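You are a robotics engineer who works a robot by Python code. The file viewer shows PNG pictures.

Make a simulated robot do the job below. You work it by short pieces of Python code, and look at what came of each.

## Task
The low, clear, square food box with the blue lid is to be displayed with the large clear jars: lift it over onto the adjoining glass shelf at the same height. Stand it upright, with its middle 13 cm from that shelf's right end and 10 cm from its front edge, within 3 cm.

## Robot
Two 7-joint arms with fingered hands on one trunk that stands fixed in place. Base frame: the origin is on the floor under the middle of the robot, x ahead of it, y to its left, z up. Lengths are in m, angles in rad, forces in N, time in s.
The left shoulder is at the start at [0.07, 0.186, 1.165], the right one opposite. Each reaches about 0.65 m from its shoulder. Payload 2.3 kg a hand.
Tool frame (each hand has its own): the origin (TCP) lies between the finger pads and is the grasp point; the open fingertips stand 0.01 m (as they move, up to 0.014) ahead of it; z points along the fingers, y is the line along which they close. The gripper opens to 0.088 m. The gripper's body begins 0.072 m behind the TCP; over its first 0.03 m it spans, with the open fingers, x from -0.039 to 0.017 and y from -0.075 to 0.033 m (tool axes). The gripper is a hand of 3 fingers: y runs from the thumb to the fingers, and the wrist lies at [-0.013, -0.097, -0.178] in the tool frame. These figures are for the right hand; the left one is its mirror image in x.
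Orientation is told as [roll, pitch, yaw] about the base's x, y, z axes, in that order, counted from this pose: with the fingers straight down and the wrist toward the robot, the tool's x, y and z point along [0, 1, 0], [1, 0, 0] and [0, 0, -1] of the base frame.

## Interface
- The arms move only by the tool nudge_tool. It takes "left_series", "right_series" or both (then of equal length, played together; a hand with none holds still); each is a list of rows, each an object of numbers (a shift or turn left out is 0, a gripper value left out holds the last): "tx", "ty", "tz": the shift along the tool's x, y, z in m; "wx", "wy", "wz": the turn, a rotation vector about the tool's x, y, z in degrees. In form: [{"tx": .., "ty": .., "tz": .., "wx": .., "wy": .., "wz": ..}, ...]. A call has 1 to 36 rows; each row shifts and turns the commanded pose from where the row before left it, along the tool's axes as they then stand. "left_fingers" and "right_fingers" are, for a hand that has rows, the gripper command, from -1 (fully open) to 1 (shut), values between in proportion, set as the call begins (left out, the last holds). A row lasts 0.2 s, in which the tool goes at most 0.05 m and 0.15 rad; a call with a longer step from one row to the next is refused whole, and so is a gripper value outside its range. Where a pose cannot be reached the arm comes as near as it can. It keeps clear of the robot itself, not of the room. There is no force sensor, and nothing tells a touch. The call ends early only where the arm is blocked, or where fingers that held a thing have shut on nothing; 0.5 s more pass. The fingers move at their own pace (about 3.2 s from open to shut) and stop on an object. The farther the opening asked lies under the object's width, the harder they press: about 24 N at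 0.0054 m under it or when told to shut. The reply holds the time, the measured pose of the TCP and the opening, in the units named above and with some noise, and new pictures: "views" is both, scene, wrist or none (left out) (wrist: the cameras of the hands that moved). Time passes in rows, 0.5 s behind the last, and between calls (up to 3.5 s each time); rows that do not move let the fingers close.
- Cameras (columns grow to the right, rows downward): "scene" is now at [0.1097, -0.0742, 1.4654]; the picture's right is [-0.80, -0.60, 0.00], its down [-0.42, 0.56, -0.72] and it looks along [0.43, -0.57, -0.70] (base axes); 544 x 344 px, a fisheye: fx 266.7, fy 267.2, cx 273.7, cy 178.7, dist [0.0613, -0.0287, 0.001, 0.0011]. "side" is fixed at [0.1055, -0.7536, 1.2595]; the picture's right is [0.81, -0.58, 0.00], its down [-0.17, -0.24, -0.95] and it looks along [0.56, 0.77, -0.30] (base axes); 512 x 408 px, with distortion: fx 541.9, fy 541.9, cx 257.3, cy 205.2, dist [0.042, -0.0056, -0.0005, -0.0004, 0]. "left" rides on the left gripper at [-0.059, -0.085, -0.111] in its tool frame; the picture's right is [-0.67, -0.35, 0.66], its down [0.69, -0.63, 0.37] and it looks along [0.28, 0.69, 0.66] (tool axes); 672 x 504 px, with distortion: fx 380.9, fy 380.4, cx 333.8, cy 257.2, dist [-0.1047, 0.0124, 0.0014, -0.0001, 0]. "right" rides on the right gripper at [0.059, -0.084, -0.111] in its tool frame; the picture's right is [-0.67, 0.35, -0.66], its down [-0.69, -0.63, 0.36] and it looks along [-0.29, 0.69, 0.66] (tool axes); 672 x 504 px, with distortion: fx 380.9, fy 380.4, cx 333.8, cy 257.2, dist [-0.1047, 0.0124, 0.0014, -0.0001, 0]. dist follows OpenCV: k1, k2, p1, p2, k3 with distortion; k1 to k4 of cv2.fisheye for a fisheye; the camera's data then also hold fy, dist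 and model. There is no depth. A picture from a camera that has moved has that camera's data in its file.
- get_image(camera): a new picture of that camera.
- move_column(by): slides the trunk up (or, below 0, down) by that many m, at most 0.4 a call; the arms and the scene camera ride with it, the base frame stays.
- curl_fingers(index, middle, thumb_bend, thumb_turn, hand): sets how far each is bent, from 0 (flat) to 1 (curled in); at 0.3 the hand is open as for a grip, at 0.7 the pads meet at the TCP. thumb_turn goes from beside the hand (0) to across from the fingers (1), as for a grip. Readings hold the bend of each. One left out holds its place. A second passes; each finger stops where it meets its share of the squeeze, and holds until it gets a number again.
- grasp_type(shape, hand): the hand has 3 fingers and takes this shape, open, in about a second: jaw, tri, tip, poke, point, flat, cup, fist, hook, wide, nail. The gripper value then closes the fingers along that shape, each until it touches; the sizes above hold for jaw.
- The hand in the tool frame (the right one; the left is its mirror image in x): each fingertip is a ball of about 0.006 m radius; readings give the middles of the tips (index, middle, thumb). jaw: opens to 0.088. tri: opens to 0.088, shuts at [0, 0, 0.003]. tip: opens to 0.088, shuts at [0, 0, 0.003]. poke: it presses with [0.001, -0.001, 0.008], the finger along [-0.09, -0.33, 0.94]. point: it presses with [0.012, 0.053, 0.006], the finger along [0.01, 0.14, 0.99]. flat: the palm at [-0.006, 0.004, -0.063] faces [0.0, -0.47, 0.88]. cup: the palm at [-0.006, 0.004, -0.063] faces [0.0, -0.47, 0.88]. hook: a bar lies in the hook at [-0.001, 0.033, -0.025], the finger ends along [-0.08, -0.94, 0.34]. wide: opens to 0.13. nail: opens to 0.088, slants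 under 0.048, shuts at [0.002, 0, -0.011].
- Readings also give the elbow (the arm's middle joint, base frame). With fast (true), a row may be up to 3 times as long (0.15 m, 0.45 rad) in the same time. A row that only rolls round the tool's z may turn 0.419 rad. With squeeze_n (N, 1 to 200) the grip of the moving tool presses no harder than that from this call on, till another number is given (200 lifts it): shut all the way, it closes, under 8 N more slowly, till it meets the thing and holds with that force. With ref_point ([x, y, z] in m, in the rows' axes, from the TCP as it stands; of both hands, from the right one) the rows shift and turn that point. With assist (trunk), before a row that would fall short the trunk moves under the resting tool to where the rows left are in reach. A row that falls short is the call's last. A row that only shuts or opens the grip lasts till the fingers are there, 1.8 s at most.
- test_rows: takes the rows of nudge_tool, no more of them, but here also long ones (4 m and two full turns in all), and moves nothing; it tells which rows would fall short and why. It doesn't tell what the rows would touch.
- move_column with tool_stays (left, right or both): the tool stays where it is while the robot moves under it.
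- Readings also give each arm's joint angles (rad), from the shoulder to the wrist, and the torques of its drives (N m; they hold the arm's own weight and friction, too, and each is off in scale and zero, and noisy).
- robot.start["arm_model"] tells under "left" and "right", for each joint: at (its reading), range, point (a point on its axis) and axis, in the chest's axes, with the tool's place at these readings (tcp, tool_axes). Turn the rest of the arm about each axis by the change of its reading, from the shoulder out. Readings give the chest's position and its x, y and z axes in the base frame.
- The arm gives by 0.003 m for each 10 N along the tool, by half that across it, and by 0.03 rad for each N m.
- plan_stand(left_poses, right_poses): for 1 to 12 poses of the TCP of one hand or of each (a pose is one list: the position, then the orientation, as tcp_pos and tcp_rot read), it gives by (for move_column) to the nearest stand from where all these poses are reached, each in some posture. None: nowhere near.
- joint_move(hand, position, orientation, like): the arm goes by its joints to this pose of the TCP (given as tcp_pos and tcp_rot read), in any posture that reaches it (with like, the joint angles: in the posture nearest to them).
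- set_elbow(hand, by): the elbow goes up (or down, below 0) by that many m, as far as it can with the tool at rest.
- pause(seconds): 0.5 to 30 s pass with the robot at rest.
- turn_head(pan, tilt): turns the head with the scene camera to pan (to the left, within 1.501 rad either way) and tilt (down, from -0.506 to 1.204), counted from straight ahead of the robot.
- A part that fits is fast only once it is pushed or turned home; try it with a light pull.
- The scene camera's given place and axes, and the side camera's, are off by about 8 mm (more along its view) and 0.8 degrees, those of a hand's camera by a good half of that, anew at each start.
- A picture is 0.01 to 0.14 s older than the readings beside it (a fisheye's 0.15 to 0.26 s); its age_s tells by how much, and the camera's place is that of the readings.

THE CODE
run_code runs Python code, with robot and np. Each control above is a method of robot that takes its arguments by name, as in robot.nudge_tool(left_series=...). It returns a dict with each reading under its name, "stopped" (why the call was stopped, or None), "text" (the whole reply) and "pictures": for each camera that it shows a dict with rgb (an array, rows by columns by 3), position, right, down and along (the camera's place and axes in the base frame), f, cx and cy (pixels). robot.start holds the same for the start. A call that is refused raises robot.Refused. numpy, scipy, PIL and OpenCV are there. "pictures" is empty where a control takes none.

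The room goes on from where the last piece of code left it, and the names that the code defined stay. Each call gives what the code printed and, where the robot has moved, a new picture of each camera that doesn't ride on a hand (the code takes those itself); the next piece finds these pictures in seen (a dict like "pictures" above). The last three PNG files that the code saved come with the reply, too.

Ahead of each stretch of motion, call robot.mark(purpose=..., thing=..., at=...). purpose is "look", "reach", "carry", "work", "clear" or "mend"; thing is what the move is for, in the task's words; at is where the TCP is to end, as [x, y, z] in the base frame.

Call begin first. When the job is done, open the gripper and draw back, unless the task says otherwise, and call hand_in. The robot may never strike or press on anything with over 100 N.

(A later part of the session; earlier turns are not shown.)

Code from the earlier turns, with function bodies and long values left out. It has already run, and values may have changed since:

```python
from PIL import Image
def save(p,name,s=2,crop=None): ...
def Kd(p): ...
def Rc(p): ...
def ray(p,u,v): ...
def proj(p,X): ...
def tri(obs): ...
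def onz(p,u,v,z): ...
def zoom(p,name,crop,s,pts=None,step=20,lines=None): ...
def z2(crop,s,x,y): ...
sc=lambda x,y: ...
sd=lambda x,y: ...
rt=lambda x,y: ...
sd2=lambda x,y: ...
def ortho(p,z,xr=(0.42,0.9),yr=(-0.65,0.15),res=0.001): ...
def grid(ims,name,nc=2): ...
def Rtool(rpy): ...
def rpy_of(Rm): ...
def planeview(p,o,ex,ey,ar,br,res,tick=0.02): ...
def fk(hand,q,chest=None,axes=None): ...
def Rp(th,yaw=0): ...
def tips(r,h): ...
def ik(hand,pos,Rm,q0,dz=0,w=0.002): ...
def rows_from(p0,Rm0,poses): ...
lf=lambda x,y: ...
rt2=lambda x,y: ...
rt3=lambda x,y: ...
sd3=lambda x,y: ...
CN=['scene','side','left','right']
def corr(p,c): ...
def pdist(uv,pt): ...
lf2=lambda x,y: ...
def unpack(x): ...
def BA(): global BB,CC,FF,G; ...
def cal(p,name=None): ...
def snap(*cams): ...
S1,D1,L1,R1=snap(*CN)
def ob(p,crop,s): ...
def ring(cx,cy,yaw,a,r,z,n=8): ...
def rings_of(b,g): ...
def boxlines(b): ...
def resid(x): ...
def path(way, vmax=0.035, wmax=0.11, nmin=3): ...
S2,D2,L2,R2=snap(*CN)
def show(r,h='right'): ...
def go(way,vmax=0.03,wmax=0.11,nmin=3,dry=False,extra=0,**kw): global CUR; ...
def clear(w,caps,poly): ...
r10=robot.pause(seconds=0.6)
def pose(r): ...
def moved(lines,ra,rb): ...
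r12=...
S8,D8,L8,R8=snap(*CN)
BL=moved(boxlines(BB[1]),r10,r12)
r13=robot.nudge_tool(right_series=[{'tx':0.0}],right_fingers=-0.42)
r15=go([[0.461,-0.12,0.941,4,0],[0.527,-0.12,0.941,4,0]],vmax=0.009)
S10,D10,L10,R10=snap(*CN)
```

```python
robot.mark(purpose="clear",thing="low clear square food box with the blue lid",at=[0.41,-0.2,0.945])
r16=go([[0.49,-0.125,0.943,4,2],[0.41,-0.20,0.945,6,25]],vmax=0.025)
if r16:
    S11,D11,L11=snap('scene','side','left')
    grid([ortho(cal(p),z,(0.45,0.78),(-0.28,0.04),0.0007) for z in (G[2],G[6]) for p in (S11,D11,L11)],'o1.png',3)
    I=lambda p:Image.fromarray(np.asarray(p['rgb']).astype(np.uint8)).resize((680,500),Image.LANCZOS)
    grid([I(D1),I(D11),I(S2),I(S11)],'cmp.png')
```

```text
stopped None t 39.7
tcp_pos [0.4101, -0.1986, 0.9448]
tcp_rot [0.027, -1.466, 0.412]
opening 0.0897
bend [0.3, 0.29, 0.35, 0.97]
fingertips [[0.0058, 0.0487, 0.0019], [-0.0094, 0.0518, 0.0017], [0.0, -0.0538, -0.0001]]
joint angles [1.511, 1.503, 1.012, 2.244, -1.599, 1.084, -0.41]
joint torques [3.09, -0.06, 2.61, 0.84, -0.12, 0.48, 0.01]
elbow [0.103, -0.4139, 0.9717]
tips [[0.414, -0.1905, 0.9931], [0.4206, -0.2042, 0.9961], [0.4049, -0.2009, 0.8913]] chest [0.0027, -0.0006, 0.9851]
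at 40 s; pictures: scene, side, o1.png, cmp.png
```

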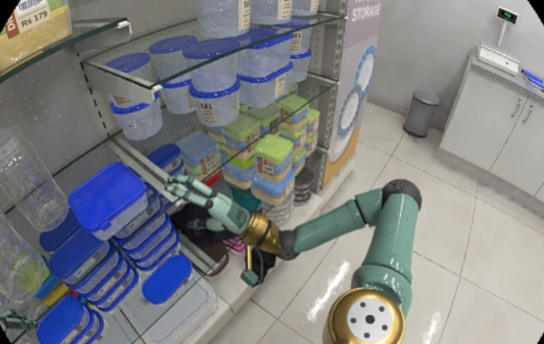

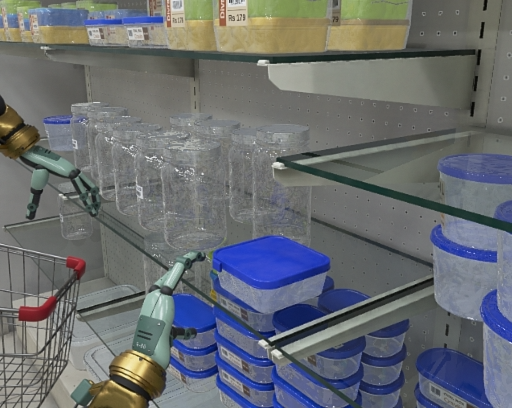

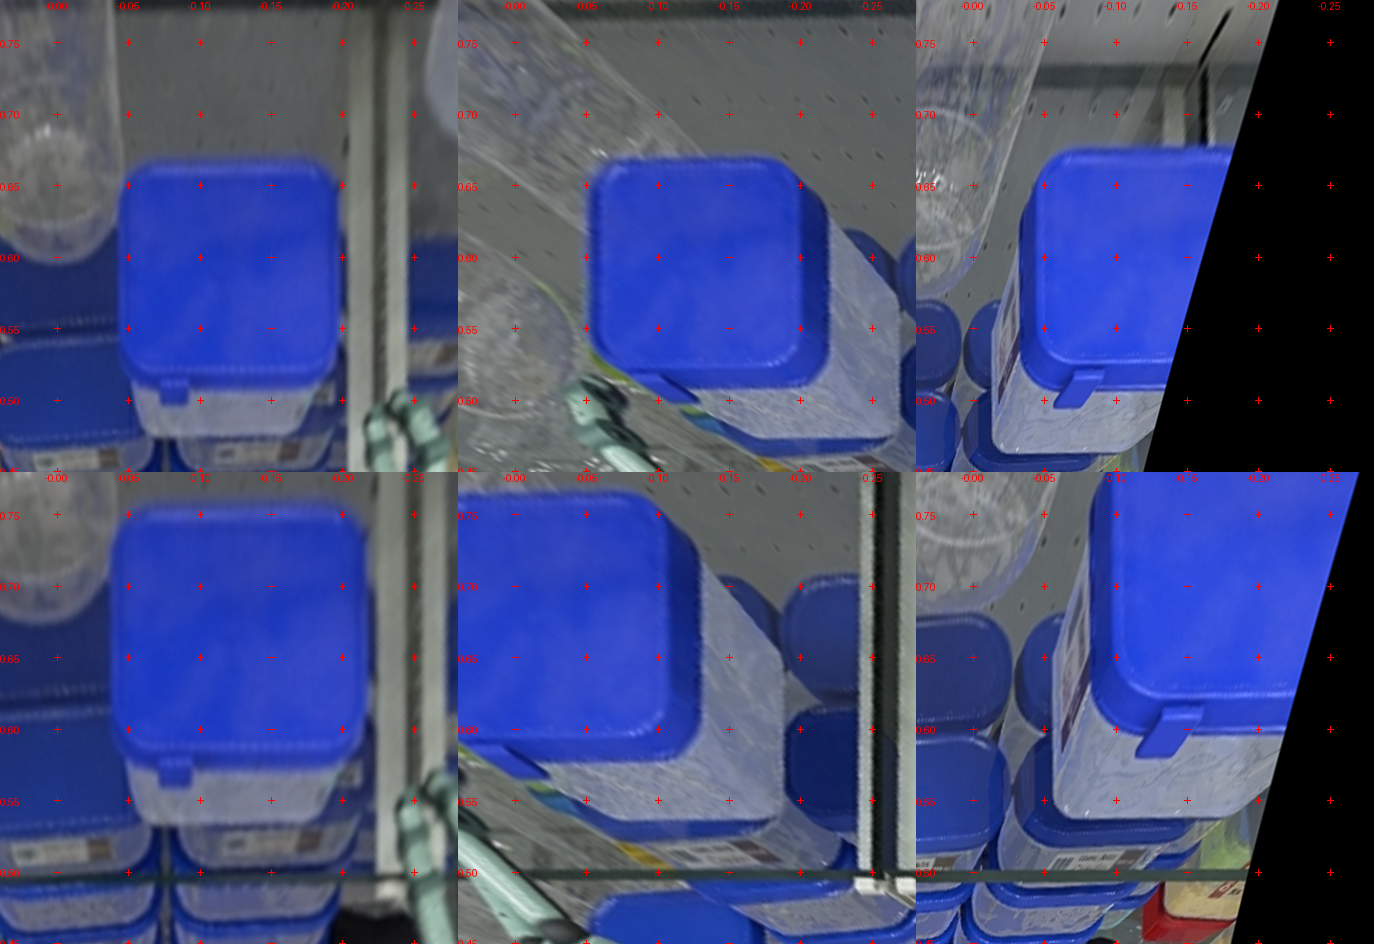

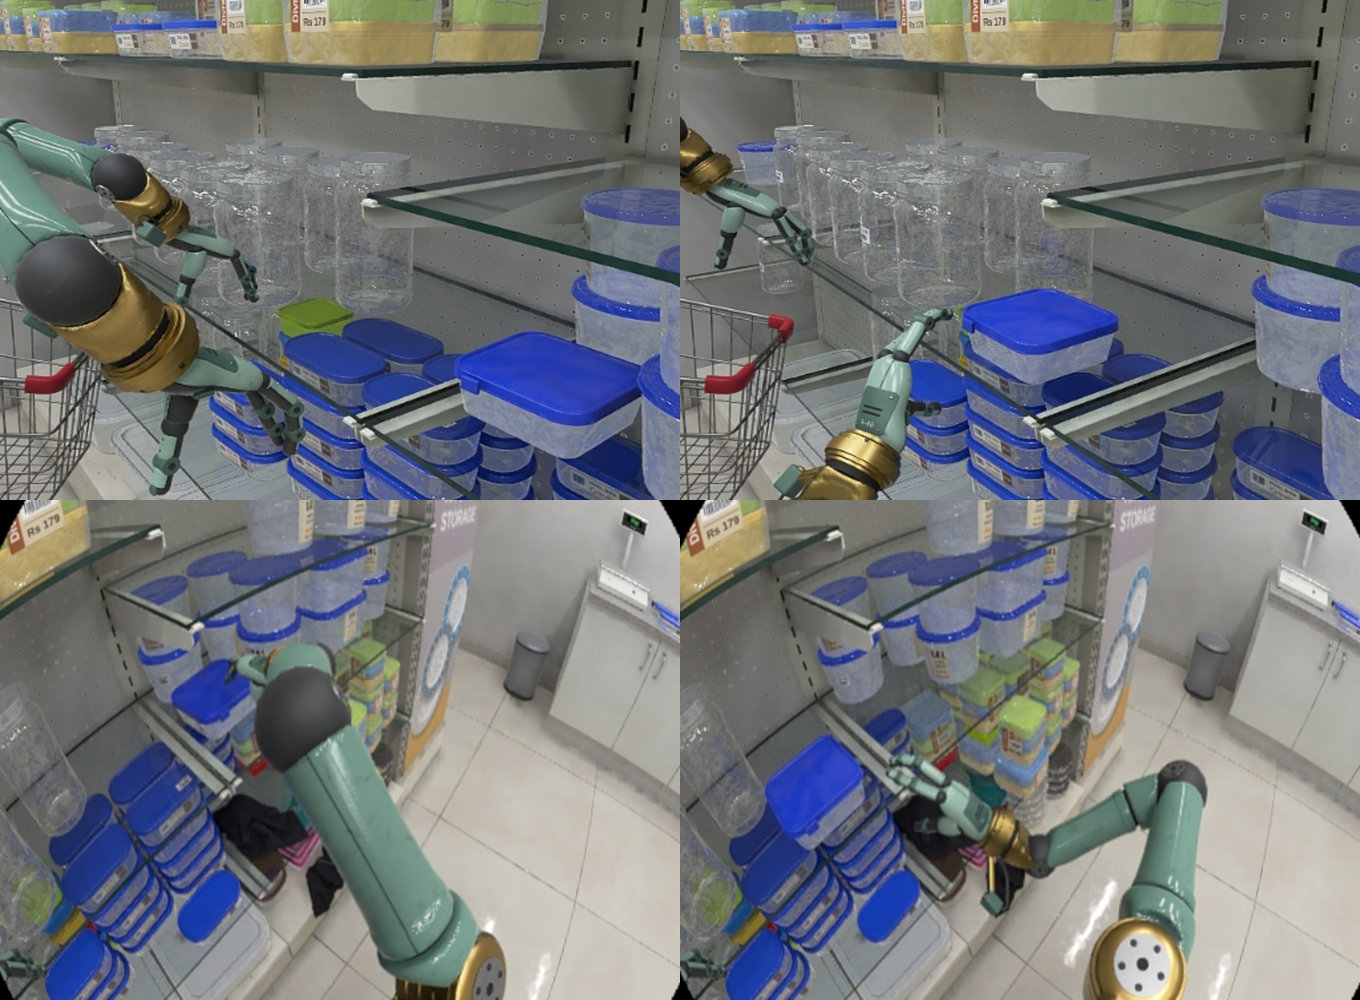

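Request:
hand_in()

```text
Handed in.
```

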